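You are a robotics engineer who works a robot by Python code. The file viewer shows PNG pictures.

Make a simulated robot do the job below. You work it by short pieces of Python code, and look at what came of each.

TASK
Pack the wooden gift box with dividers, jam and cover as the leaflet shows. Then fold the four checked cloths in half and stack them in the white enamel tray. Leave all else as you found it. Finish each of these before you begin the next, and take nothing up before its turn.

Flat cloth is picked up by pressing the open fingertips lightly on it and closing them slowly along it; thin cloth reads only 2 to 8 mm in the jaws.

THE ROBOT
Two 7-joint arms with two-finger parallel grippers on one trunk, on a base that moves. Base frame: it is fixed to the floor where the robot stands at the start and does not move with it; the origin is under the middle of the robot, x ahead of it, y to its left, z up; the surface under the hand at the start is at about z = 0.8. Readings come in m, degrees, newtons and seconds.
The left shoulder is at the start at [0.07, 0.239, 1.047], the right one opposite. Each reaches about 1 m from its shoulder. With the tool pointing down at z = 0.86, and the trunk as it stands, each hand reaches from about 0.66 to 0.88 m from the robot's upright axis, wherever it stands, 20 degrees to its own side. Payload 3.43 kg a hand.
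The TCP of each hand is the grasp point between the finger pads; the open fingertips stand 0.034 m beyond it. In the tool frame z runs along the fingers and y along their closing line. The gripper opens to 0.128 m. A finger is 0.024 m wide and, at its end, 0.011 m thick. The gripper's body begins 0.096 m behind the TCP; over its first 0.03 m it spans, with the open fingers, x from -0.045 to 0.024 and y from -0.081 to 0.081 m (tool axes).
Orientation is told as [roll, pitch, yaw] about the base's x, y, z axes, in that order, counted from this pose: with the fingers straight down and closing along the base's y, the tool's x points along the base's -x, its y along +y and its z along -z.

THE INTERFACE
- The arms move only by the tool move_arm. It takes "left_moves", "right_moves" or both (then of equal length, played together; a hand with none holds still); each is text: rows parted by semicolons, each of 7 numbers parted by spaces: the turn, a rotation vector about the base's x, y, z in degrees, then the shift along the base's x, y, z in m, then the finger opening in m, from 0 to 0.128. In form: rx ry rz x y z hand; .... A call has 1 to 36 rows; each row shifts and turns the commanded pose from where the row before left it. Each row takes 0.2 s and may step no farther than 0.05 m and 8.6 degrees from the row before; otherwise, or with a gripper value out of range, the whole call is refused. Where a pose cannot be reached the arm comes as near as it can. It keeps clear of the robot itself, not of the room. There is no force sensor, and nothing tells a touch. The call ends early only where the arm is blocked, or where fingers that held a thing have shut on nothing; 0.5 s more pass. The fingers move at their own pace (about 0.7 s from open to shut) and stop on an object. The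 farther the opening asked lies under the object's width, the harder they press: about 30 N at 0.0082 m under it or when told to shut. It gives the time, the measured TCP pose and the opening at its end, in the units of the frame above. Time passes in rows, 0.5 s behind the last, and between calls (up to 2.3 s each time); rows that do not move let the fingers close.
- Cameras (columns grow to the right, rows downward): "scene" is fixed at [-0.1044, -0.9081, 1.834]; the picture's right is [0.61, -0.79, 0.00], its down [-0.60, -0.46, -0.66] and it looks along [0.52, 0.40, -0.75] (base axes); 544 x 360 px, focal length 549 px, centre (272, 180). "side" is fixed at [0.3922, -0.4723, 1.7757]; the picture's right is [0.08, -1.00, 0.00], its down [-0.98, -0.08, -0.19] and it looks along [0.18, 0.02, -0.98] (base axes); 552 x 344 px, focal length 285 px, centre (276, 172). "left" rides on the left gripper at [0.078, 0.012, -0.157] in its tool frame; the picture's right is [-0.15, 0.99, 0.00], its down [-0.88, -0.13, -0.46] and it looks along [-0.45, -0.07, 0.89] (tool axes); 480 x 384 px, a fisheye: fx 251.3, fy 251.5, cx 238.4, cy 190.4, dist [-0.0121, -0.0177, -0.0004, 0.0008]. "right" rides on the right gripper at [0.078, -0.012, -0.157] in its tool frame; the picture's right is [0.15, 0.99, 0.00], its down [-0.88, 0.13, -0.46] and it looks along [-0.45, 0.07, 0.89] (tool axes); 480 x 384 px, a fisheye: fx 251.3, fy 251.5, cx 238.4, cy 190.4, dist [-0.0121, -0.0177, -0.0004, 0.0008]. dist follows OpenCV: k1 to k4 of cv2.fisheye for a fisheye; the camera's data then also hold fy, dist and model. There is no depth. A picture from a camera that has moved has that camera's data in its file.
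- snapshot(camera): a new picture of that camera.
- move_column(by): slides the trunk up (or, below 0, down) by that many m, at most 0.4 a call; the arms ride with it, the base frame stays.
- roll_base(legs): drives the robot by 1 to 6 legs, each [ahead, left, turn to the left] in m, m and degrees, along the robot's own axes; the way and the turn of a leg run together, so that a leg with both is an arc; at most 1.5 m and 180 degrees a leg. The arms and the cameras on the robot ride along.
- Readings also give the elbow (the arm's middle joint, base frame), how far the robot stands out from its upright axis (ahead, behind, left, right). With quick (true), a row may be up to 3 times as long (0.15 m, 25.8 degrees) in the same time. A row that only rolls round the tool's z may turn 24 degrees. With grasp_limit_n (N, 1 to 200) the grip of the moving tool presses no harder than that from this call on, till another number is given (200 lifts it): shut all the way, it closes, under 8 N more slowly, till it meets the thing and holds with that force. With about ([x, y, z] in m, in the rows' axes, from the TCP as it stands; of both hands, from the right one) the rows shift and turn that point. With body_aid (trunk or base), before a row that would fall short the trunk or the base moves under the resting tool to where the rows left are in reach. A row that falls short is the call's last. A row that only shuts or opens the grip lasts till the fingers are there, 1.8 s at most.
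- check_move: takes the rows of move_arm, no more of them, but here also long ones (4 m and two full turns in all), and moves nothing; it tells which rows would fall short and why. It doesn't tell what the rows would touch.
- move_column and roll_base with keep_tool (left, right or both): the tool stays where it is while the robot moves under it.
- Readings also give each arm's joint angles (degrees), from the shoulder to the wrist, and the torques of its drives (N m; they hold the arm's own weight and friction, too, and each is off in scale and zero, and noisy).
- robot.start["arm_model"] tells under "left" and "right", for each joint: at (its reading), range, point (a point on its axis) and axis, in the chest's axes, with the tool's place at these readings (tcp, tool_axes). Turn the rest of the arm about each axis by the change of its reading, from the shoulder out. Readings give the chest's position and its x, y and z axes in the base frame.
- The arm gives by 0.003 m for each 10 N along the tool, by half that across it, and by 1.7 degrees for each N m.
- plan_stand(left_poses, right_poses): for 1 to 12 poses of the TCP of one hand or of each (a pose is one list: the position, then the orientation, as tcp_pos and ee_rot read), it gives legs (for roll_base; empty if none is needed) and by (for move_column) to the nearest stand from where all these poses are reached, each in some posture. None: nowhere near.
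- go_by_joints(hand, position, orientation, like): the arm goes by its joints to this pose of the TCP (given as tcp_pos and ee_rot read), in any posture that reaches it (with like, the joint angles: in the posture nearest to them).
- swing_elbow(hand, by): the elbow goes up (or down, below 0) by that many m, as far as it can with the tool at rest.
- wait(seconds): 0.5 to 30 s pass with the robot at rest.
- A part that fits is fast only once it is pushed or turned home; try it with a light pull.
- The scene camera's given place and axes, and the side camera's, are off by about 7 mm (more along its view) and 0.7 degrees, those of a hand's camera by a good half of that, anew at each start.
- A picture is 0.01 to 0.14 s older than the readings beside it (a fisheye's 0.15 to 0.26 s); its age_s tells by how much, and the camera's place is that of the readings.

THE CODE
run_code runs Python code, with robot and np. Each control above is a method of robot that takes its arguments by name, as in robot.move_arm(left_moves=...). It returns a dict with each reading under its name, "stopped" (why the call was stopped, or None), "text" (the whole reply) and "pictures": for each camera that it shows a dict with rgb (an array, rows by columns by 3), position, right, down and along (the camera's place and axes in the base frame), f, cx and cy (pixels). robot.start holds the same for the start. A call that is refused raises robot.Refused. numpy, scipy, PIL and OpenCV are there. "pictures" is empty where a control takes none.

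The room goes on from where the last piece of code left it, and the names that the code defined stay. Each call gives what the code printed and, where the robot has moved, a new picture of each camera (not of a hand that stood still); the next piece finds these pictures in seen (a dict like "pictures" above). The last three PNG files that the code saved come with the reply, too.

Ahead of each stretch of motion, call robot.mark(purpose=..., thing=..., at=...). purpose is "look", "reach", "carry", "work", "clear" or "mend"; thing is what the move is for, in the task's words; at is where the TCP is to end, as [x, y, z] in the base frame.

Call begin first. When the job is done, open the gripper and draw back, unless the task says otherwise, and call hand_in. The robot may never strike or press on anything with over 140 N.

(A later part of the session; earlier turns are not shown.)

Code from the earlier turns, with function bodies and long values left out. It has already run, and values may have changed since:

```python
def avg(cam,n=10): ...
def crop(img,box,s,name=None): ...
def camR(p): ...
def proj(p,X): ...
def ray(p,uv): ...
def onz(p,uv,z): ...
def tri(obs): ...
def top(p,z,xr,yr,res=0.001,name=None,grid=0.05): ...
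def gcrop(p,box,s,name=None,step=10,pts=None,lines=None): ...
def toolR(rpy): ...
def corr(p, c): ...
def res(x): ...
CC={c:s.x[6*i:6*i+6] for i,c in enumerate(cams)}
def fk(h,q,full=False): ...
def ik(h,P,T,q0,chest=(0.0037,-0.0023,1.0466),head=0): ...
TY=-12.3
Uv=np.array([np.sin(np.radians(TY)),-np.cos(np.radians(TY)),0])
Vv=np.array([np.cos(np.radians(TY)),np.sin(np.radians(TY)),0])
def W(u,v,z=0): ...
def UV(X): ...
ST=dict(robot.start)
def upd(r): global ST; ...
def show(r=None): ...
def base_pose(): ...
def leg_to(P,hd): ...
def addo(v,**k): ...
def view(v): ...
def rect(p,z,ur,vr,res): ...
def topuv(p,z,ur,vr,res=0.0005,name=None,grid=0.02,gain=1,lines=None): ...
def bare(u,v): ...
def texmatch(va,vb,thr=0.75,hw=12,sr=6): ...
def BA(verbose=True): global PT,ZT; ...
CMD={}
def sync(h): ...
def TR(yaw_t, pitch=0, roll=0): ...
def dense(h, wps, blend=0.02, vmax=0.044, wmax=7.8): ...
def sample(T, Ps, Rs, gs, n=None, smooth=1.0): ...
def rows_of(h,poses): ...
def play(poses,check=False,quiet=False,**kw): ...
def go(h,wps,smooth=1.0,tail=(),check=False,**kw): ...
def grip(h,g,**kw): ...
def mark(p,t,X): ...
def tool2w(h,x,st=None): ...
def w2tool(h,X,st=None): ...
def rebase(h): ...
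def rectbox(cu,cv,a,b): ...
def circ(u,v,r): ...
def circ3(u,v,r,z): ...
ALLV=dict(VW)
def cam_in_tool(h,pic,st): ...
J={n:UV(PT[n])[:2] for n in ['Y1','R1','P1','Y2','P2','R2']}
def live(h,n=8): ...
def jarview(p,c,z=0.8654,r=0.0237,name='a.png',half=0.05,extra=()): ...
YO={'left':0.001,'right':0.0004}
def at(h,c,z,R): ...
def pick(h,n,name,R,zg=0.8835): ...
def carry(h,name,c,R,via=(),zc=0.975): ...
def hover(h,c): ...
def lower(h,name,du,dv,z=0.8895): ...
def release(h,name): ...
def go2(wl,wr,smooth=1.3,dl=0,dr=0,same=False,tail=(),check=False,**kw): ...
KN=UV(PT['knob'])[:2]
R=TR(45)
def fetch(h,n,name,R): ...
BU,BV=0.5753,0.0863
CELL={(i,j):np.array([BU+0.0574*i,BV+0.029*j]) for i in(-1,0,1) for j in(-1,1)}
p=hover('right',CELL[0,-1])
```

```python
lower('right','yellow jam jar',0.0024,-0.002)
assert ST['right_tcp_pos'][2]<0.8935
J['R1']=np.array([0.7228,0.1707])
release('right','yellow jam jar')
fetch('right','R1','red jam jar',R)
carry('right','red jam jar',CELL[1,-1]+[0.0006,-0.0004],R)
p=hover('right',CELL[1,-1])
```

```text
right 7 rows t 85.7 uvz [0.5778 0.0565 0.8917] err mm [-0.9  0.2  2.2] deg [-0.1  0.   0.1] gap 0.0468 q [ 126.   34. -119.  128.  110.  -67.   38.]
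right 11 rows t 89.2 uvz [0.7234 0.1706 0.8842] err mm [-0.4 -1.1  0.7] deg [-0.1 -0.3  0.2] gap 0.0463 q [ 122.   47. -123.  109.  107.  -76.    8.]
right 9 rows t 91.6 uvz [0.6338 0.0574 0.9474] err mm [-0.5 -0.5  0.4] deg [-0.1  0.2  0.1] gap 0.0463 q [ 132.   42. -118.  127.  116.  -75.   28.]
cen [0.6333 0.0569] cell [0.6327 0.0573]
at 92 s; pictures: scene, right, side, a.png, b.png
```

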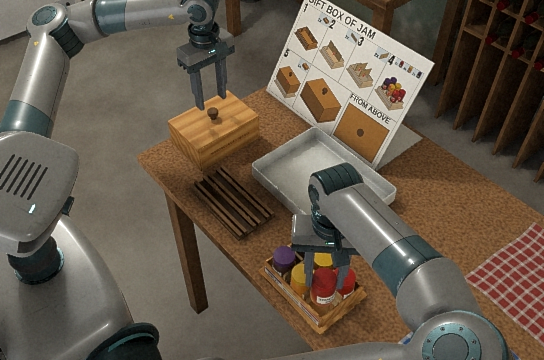

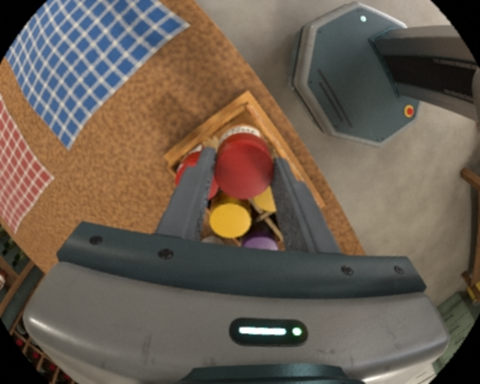

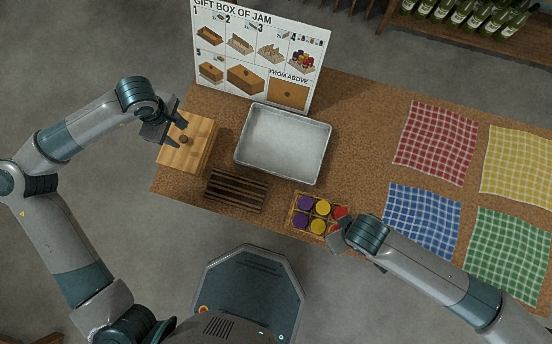

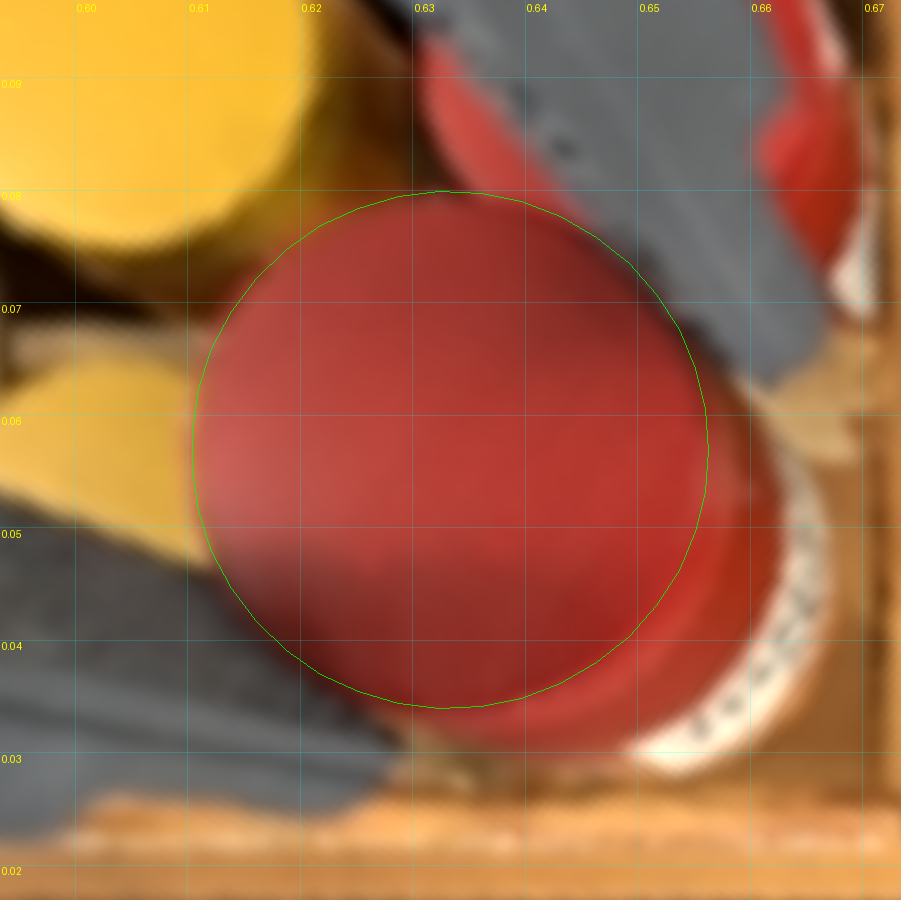

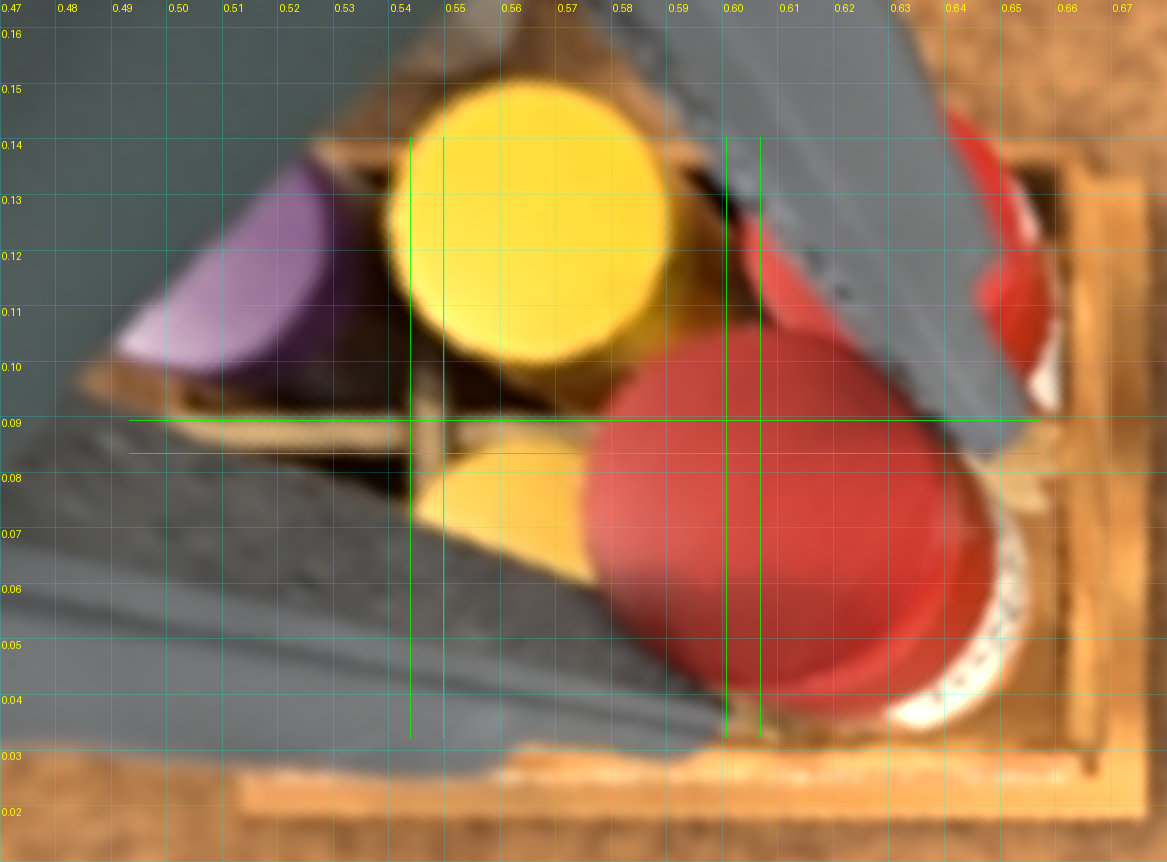

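```python
lower('right','red jam jar',0.0006,0.0005)
assert ST['right_tcp_pos'][2]<0.8935
p=live('left')
topuv(p,0.877,(0.0,0.18),(0.08,0.31),0.0002,'a.png',0.01,1.0)
jarview(p,KN,0.9013,0.0135,'b.png',0.03)
gcrop(ALLV['scene1'][1],(195,95,230,130),20,'c.png',5)
```

```text
right 7 rows t 93.6 uvz [0.634  0.0586 0.8921] err mm [-0.9  0.2  2.6] deg [-0.1  0.1  0.1] gap 0.0463 q [ 127.   42. -122.  129.  108.  -70.   31.]
at 94 s; pictures: scene, right, side, a.png, b.png, c.png
```

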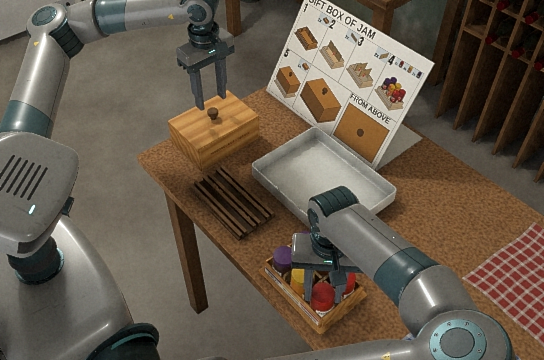

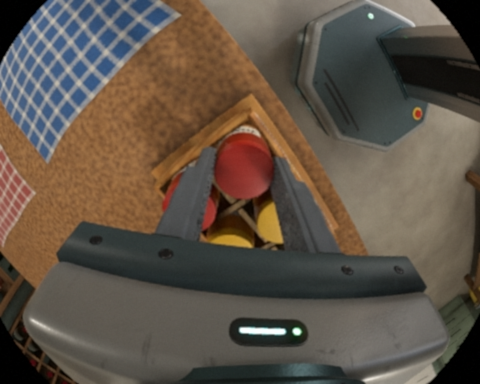

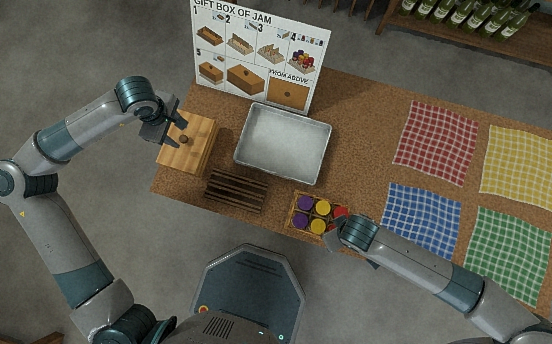

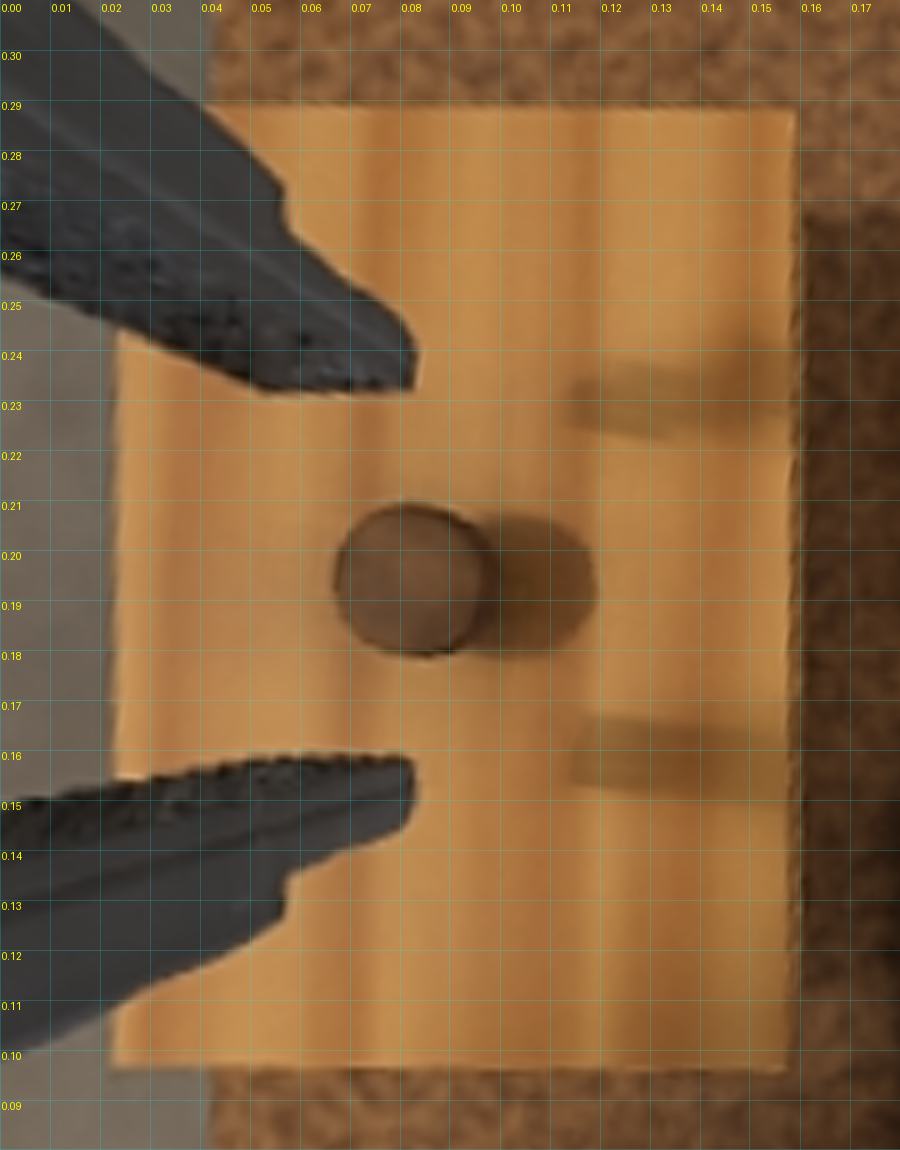

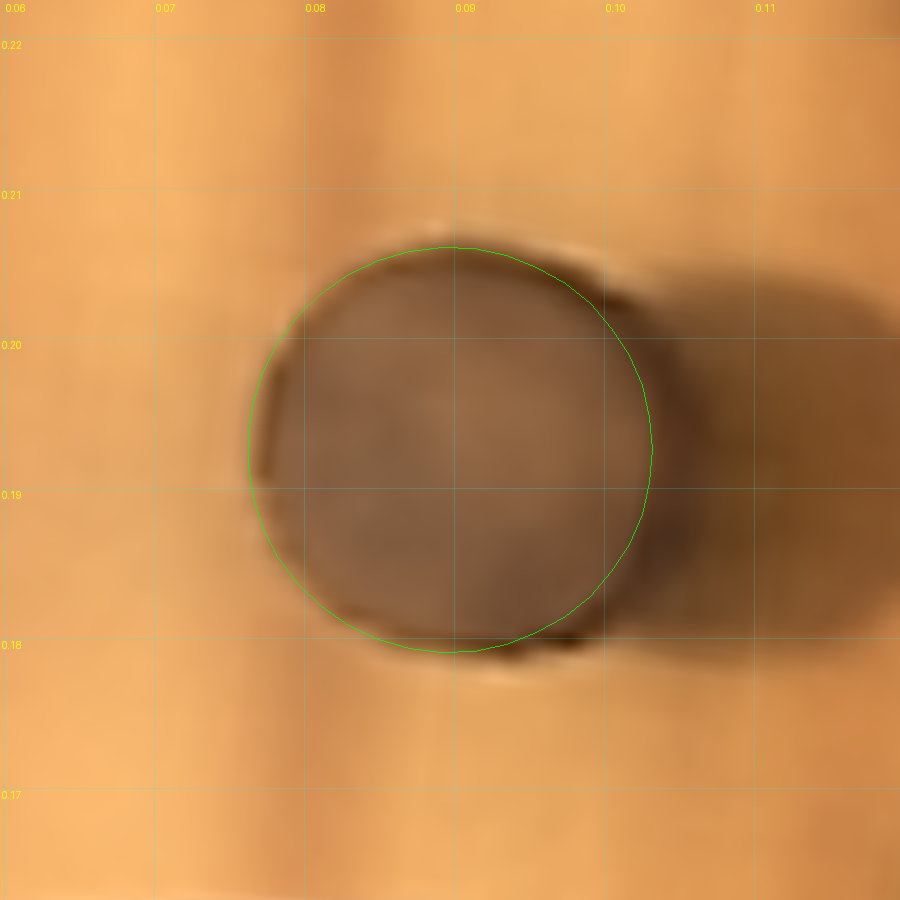

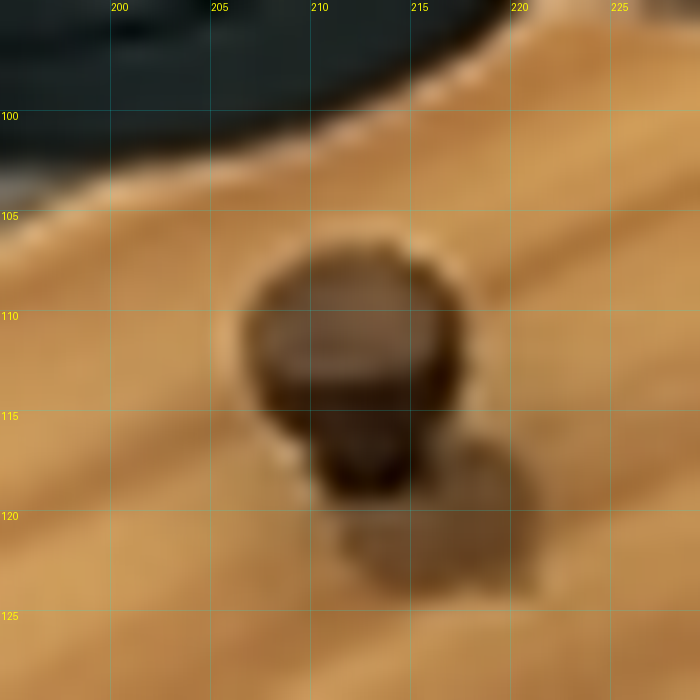

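```python
release('right','red jam jar')
P=CMD['right'][0]
mark('clear','red jam jar',W(0.88,0.13,0.96))
go('right',[(np.r_[P[:2],0.945],None,0.058,0.035),(W(0.88,0.13,0.96),TR(90),0.045)],smooth=1.3)
gcrop(avg('scene',6),(245,215,375,345),7,'c.png',0)
gcrop(avg('side',6),(270,170,370,260),9,'b.png',0)
```

```text
right 9 rows t 97.5 uvz [0.8798 0.1293 0.9607] err mm [-0.2 -0.7  0.7] deg [ 0.2 -0.2 -0.1] gap 0.0463 q [ 131.   66. -120.  105.  107.  -94.  -54.]
at 98 s; pictures: scene, right, side, c.png, b.png
```

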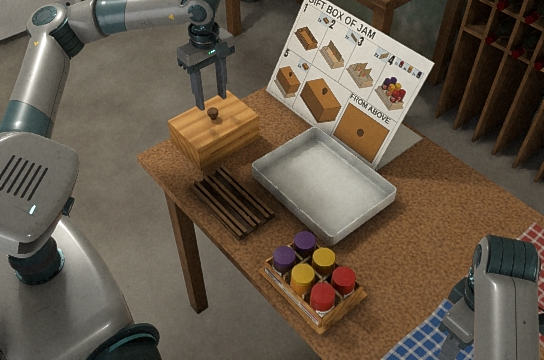

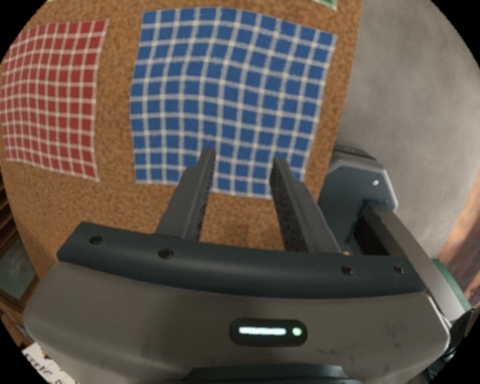

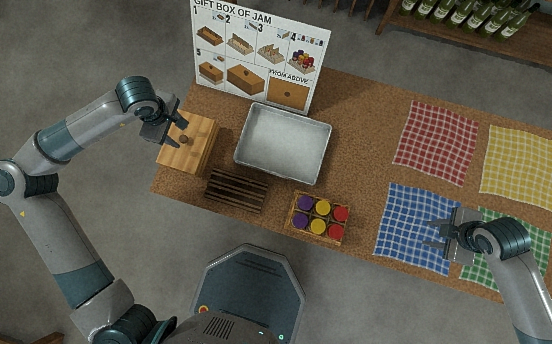

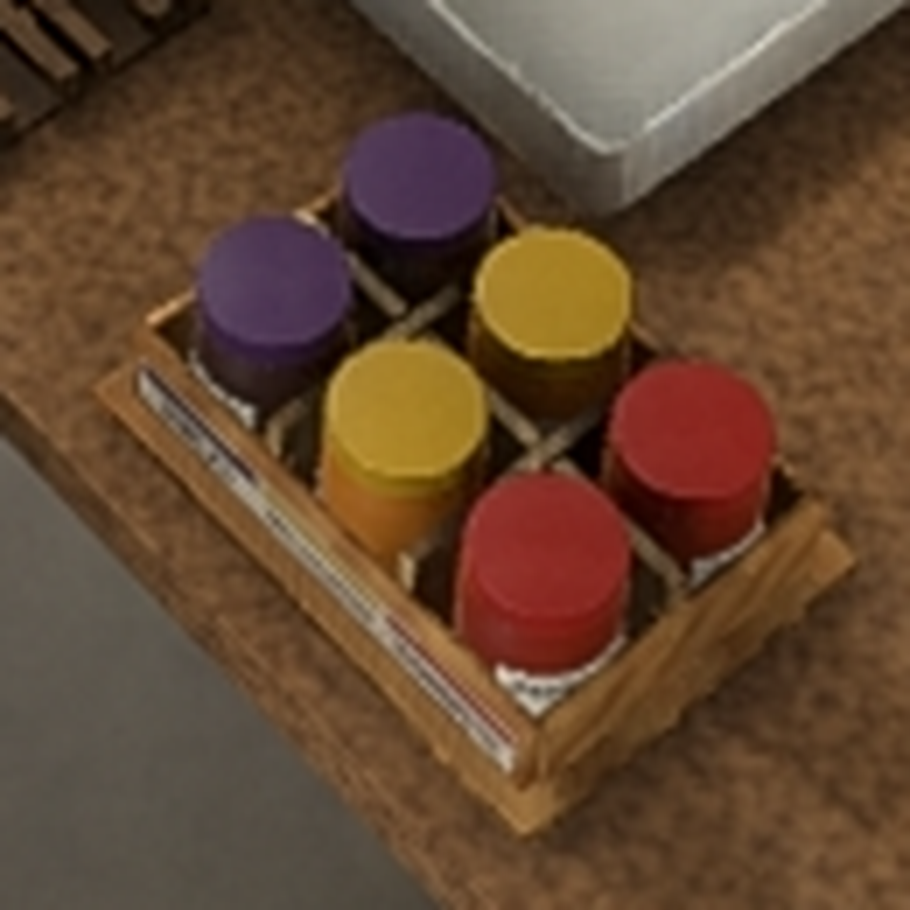

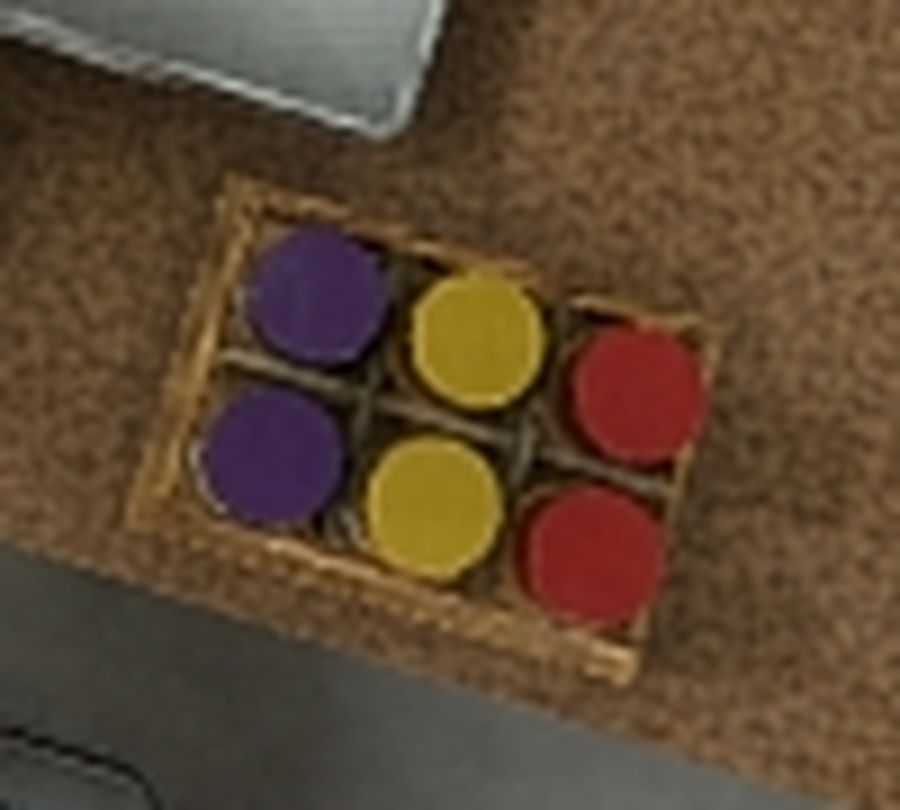

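```python
SPRE=corr(avg('scene',8),CC['scene']); DPRE=corr(avg('side',8),CC['side']); RPRE=live('right')
KN=np.array([0.0902,0.1925]); R=TR(89.52); h='left'
mark('reach','cover',W(*KN,0.915))
go(h,[(at(h,KN,0.94,R),R,0.05,0.025),(at(h,KN,0.9155,R),R,0.046,0.02)],tail=[0.01])
assert 0.02<ST['left_finger_gap']<0.03
R2=TR(-0.3); c=(0.5757,0.0871)
mark('carry','cover',W(*c,0.924))
P=CMD[h][0]
go(h,[(P+[0,0,0.06],None,0.01,0.025),(W(0.13,0.18,1.012),None,0.01,0.03),(at(h,c,1.012,R2),R2,0.01,0.036),(at(h,c,0.996,R2),R2,0.01,0.015)],smooth=2.0)
```

```text
left 5 rows t 99.9 uvz [0.09   0.1934 0.9161] err mm [-0.2 -0.1  0.6] deg [-0.2  0.  -0. ] gap 0.0268 q [102.  55. -90. 102. -81.  98. -42.]
left 20 rows t 105.0 uvz [0.5763 0.087  0.9963] err mm [-0.4 -0.1  0.3] deg [-0.1  0.  -0.1] gap 0.0268 q [107.  -2. -81.  90. -73.  98. -86.]
at 105 s; pictures: scene, left, side
```

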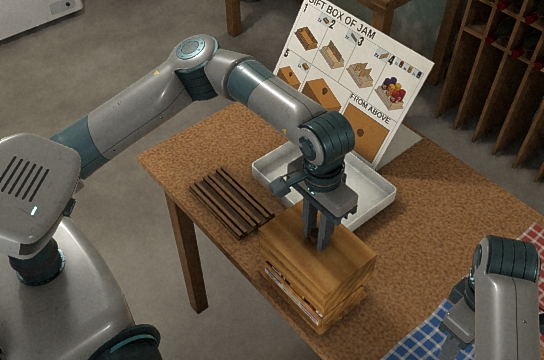

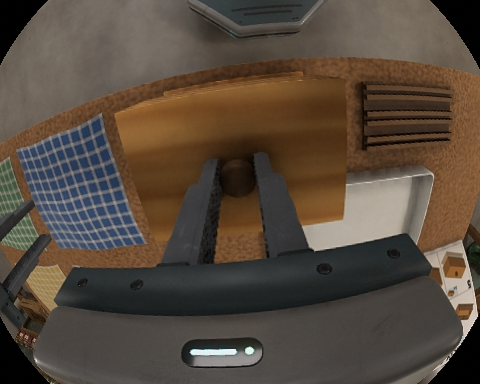

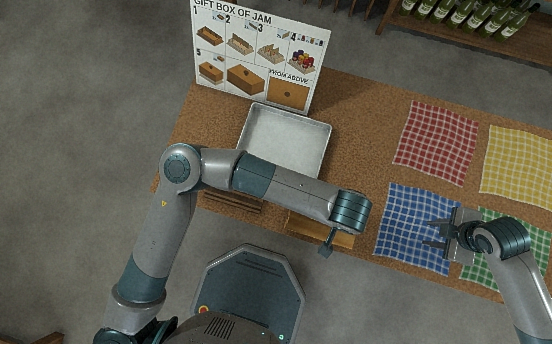

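```python
p=live('left',10); zt=0.877+ST['left_tcp_pos'][2]-0.9155; print(zt,UV(p['position']))
topuv(p,zt,(0.46,0.69),(0.0,0.17),0.00018,'a.png',0.01,1.0)
topuv(p,0.806,(0.44,0.71),(-0.01,0.07),0.0002,'b.png',0.01,1.3)
def box3(cu,cv,a,b,z0,z1):
    r=rectbox(cu,cv,a,b); return [[W(*x,z0) for x in r],[W(*x,z1) for x in r]]+[[W(*x,z0),W(*x,z1)] for x in r[:4]]
s=corr(avg('scene',8),CC['scene'])
gcrop(s,(245,185,385,345),6,'c.png',0,lines=box3(0.5757,0.0871,0.096,0.0675,zt-0.0785,zt))
```

```text
0.9578 [0.563  0.0089 1.1522]
at 105 s; pictures: a.png, b.png, c.png
```

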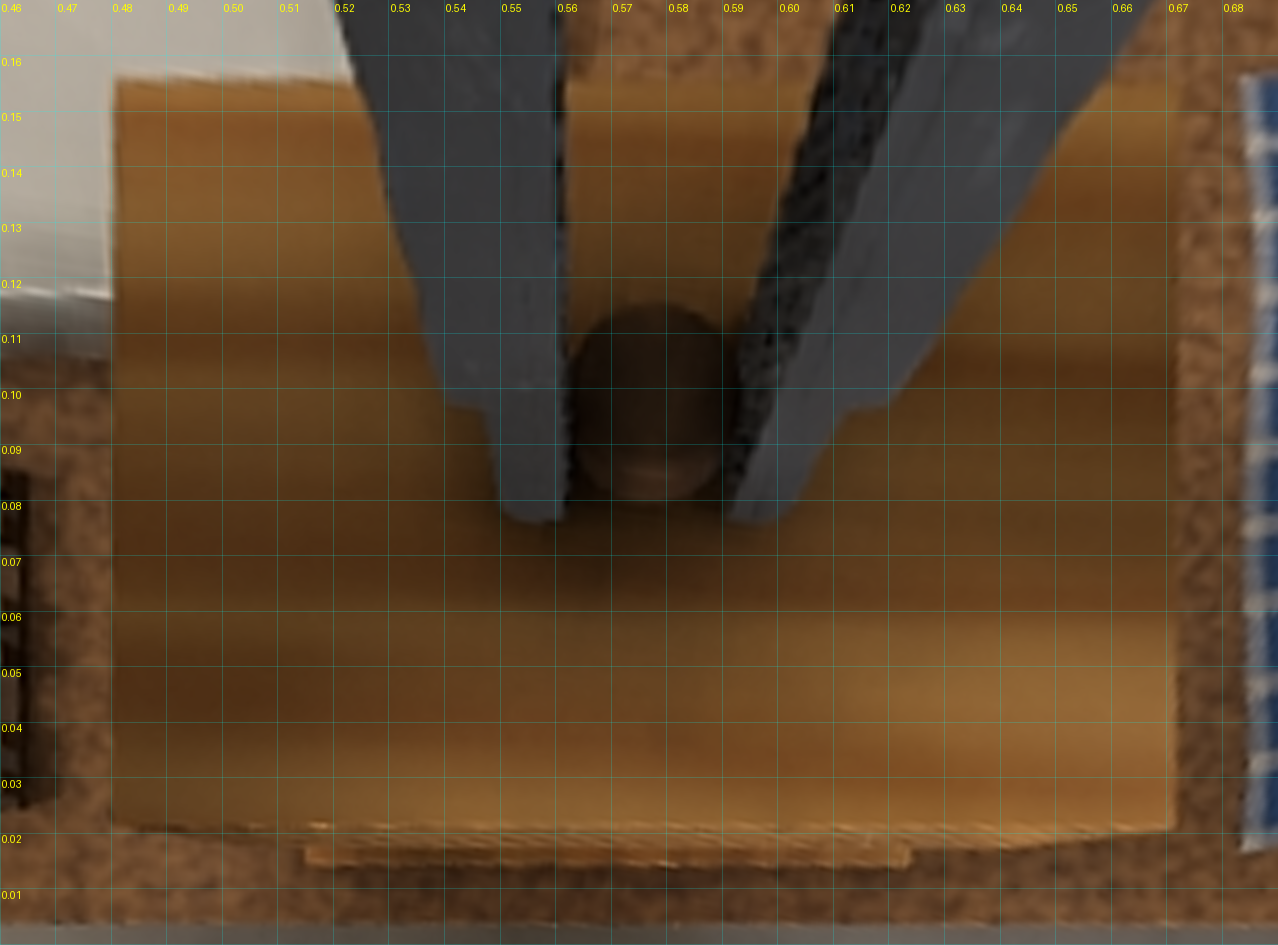

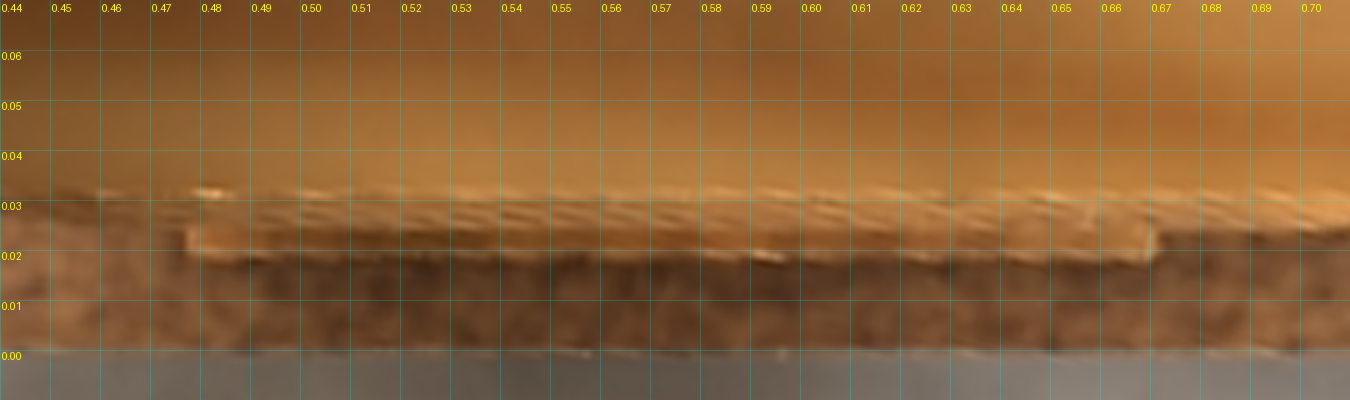

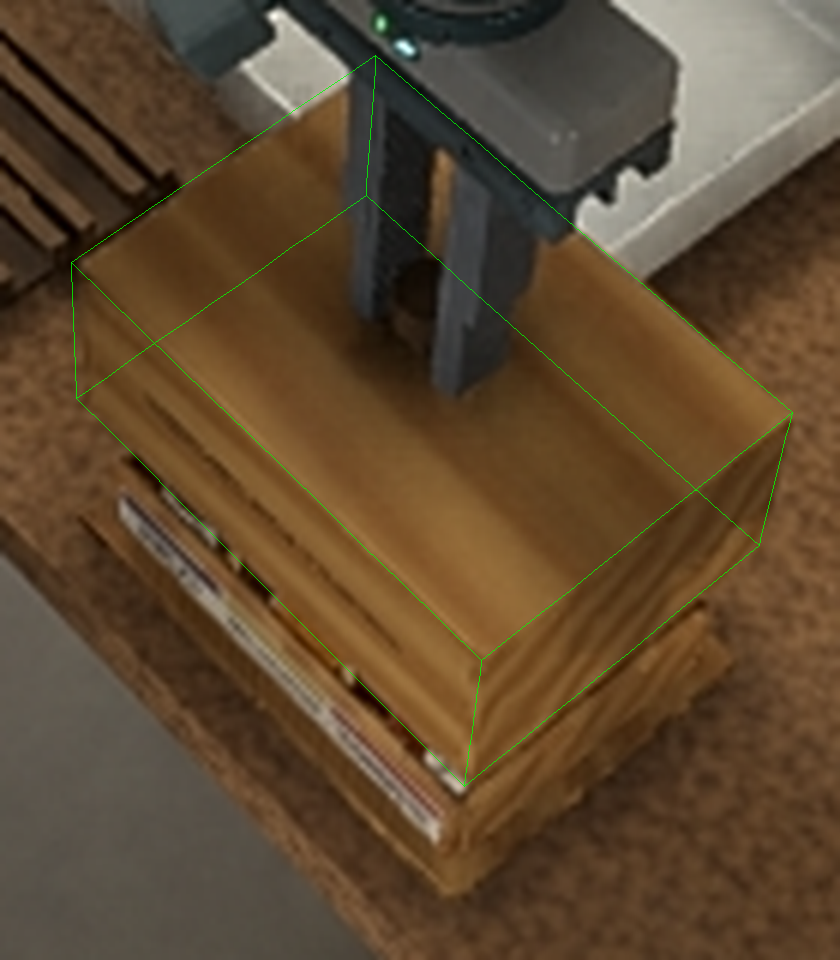

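```python
P=CMD['left'][0]-0.0014*Uv-0.0015*Vv
mark('carry','cover',np.r_[P[:2],0.924])
go('left',[(np.r_[P[:2],0.985],None,0.01,0.012),(np.r_[P[:2],0.962],None,0.01,0.012),(np.r_[P[:2],0.945],None,0.01,0.006),(np.r_[P[:2],0.921],None,0.01,0.009)])
p=live('left',8); zt=0.877+ST['left_tcp_pos'][2]-0.9158
topuv(p,zt,(0.46,0.69),(0.0,0.17),0.0002,'a.png',0.01,1.0)
s=corr(avg('scene',8),CC['scene'])
gcrop(s,(245,205,385,345),7,'c.png',0)
```

```text
left 10 rows t 107.4 uvz [0.5751 0.0854 0.924 ] err mm [-0.2 -0.2  3. ] deg [-0.1 -0.1 -0.1] gap 0.0268 q [102.  -1. -86.  95. -78.  92. -84.]
at 107 s; pictures: scene, left, side, a.png, c.png
```

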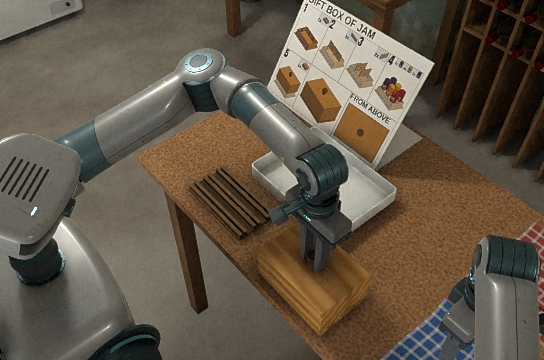

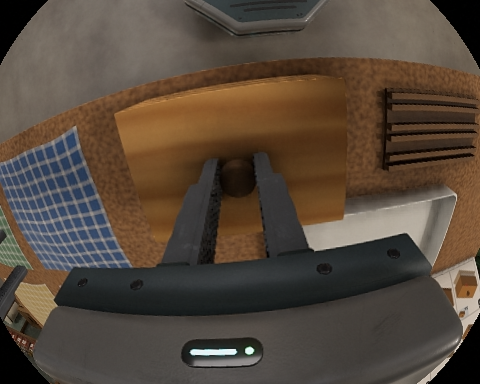

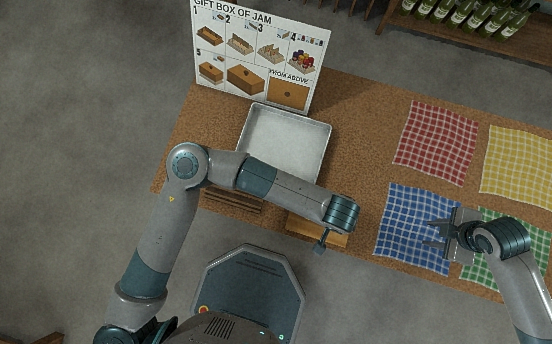

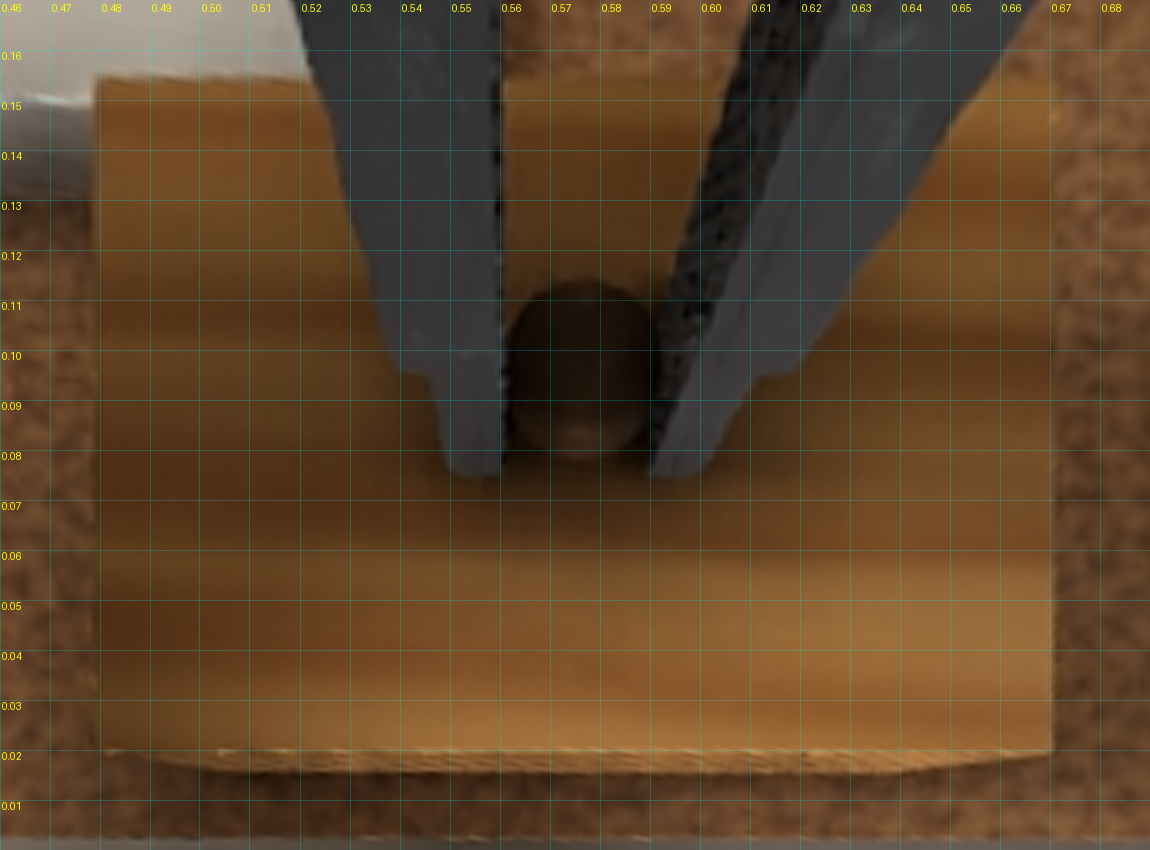

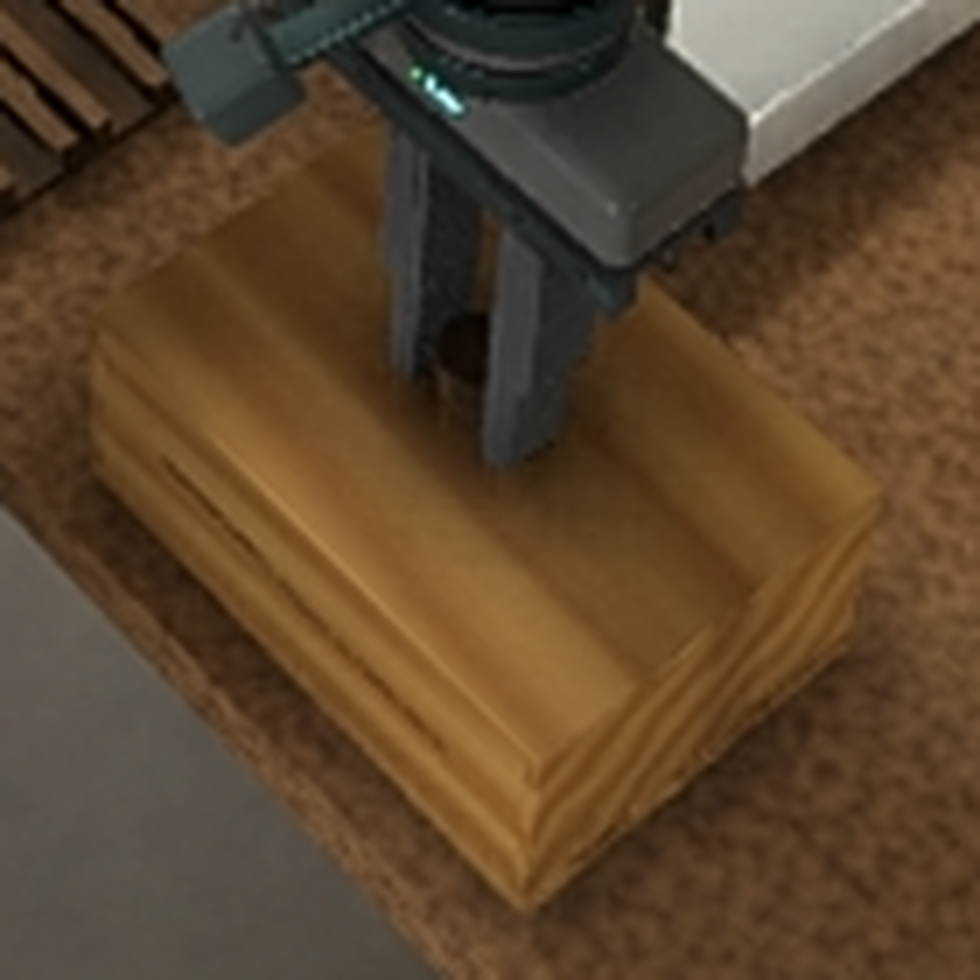

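```python
topuv(view('side1'),0.8,(0.74,1.42),(-0.02,0.66),0.0006,'a.png',0.05,1.3)
topuv(RPRE,0.8,(0.74,1.10),(0.0,0.36),0.00035,'b.png',0.02,1.1)
for nm,o in dict(FR=[(SPRE,(330,235.3)),(DPRE,(313,184))],BR=[(SPRE,(395.5,189)),(DPRE,(330.3,126))],FL=[(SPRE,(252,163)),(DPRE,(233.5,159))],BL=[(SPRE,(314.5,126)),(DPRE,(252.5,102.5))]).items():
    X,e=tri(o); print(nm,UV(X),e)
topuv(view('left1'),0.843,(0.2,0.6),(0.14,0.44),0.00035,'c.png',0.02,1.1)
```

```text
FR [0.5302 0.1841 0.839 ] [array([ 0.2, -0. ]), array([-0.1,  0.1])]
BR [0.5328 0.3968 0.8361] [array([-0.1,  0. ]), array([ 0.1, -0.1])]
FL [0.2539 0.1864 0.8455] [array([-0.2,  0. ]), array([ 0.1, -0.1])]
BL [0.2506 0.3995 0.8372] [array([-0.2,  0. ]), array([ 0.1, -0.1])]
at 107 s; pictures: a.png, b.png, c.png
```

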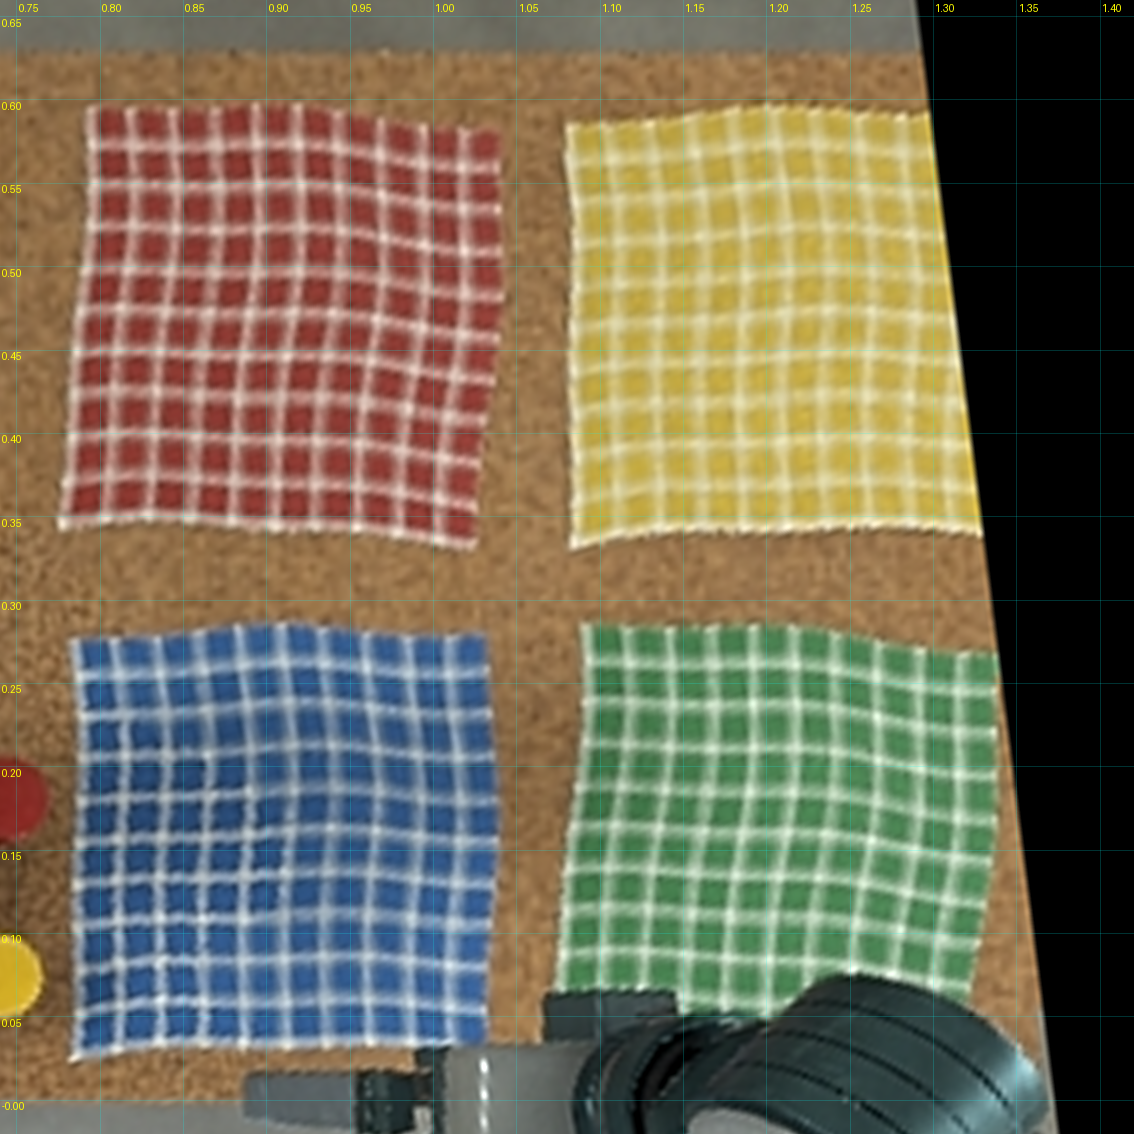

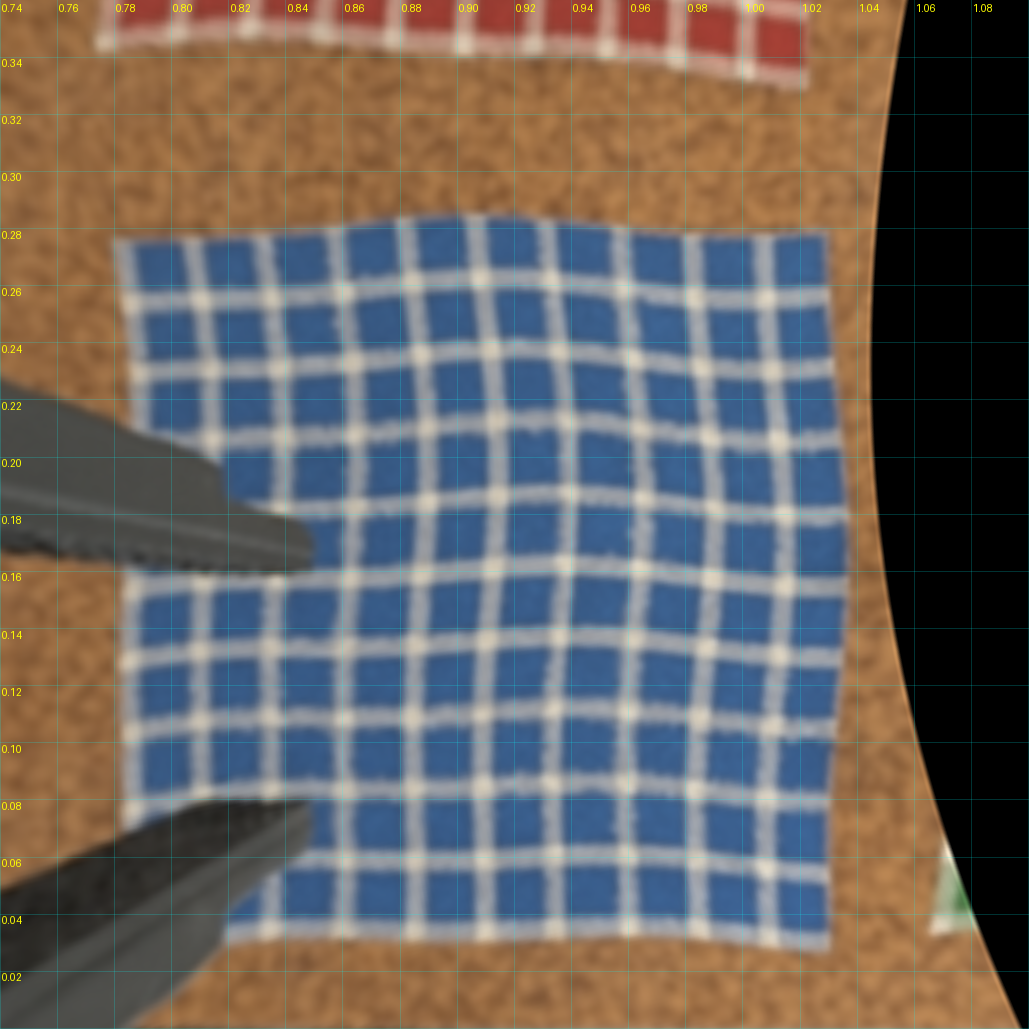

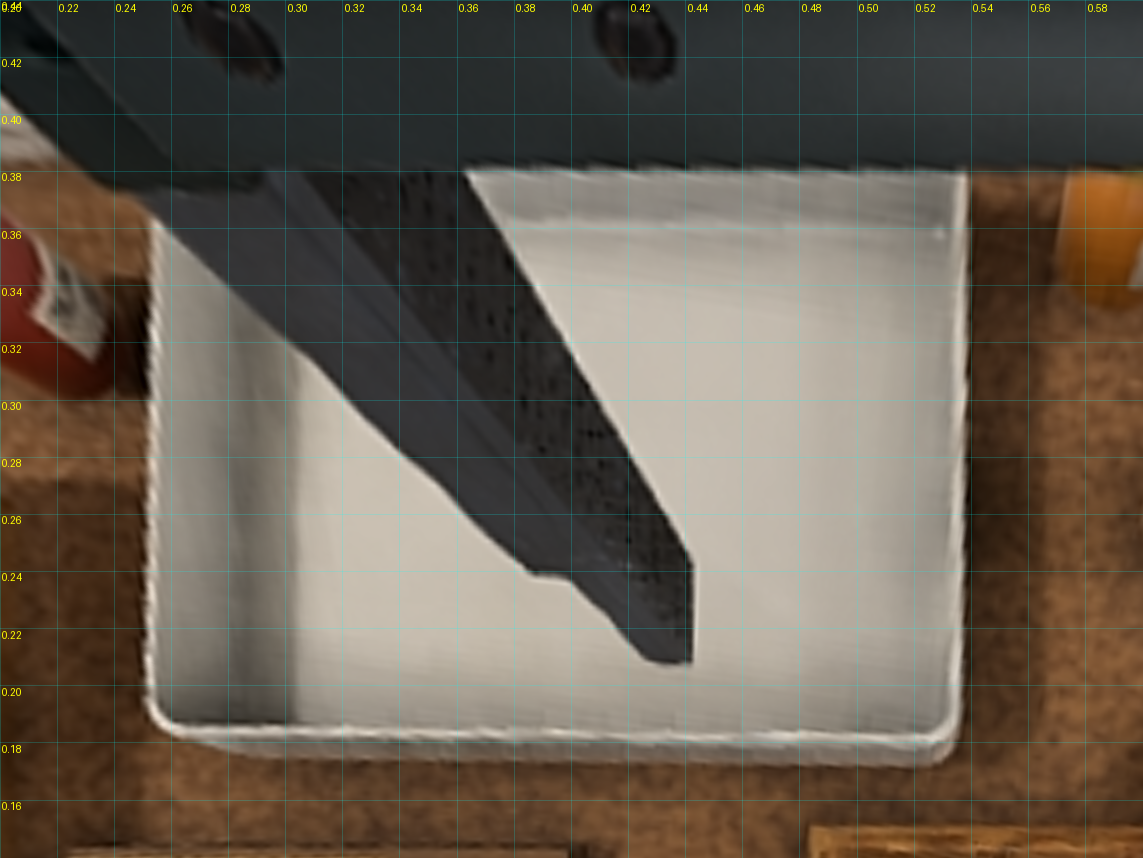

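```python
v1=view('right1')
print('right leg foot',UV(onz(v1,(154,87),0)),UV(onz(v1,(154,96),0)),'left leg',UV(onz(v1,(386,129),0)),UV(onz(v1,(384,136),0)))
print('table corner',UV(onz(v1,(15,108),0.798)))
print('scene leg',UV(onz(view('scene1'),(198,314),0)))
gcrop(v1,(0,60,200,240),6,'a.png',10)
ql=np.array(ST['left_joint angles']); qr=np.array(ST['right_joint angles'])
def tryst(ub,vb,hd,pl,pr,z=0.833,dz=0,yl=90,yr=90):
    ch=W(ub,vb,1.0466+dz)
    a,ea=ik('left',W(*pl,z),TR(yl),np.array([100,35,-90,90,-80,90,-20.]),ch,TY+hd); b,eb=ik('right',W(*pr,z),TR(yr),np.array([115,35,-115,90,110,-85,-50.]),ch,TY+hd)
    print((ub,vb,hd),pl,np.round(a),round(ea,1),np.round(b),round(eb,1))
tryst(0.91,-0.33,0,(0.805,0.153),(1.015,0.152))
tryst(0.80,-0.33,0,(0.805,0.153),(1.015,0.152))
tryst(0.70,-0.33,0,(0.805,0.153),(1.015,0.152))
tryst(0.91,-0.31,0,(0.805,0.47),(1.015,0.46))
tryst(1.21,-0.31,0,(1.105,0.463),(1.31,0.465))
tryst(1.05,-0.28,-12,(1.105,0.463),(1.31,0.465))
tryst(0.39,-0.33,0,(0.288,0.35),(0.498,0.35))
tryst(0.55,-0.33,0,(0.288,0.35),(0.498,0.35))
tryst(0.65,-0.33,0,(0.288,0.35),(0.498,0.35))
tryst(0.65,-0.33,20,(0.288,0.35),(0.498,0.35))
```

```text
right leg foot [1.2808 0.042  0.    ] [1.2773 0.0863 0.    ] left leg [0.0717 0.0489 0.    ] [0.0719 0.0897 0.    ]
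table corner [ 1.3539 -0.0005  0.798 ]
scene leg [0.0794 0.0422 0.    ]
(0.91, -0.33, 0) (0.805, 0.153) [ 96.  32. -94. 121. -86.  87.  -1.] 0.0 [ 112.   29. -114.  122.  100.  -70.   -3.] 0.0
(0.8, -0.33, 0) (0.805, 0.153) [ 96.  17. -94. 113. -85.  86.   6.] 0.0 [ 113.   45. -117.  125.   98.  -73.  -15.] 0.0
(0.7, -0.33, 0) (0.805, 0.153) [ 96.   3. -93. 101. -85.  86.   7.] 0.0 [ 115.   59. -119.  124.   97.  -77.  -29.] 0.0
(0.91, -0.31, 0) (0.805, 0.47) [ 93.  10. -95.  48. -85.  89. -53.] 0.0 [ 100.   11. -113.   52.  111.  -80.  -52.] 0.0
(1.21, -0.31, 0) (1.105, 0.463) [ 93.  11. -95.  51. -85.  89. -51.] 0.0 [ 100.    9. -113.   50.  112.  -81.  -53.] 0.0
(1.05, -0.28, -12) (1.105, 0.463) [ 94.  16. -95.  63. -85.  89. -31.] 0.0 [  99.    8. -112.   46.  111.  -82.  -67.] 0.0
(0.39, -0.33, 0) (0.288, 0.35) [ 94.  22. -94.  80. -85.  88. -32.] 0.0 [ 106.   20. -114.   81.  108.  -75.  -35.] 0.0
(0.55, -0.33, 0) (0.288, 0.35) [ 95.  38. -95.  84. -86.  89. -44.] 0.0 [ 103.    1. -112.   66.  112.  -76.  -31.] 0.0
(0.65, -0.33, 0) (0.288, 0.35) [ 95.  46. -95.  81. -86.  89. -55.] 0.0 [ 101.  -13. -111.   48.  114.  -80.  -33.] 0.0
(0.65, -0.33, 20) (0.288, 0.35) [ 93.  13. -94.  55. -85.  89. -68.] 0.0 [ 106.   17. -116.   77.  111.  -74.  -17.] 0.0
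at 107 s; pictures: a.png
```

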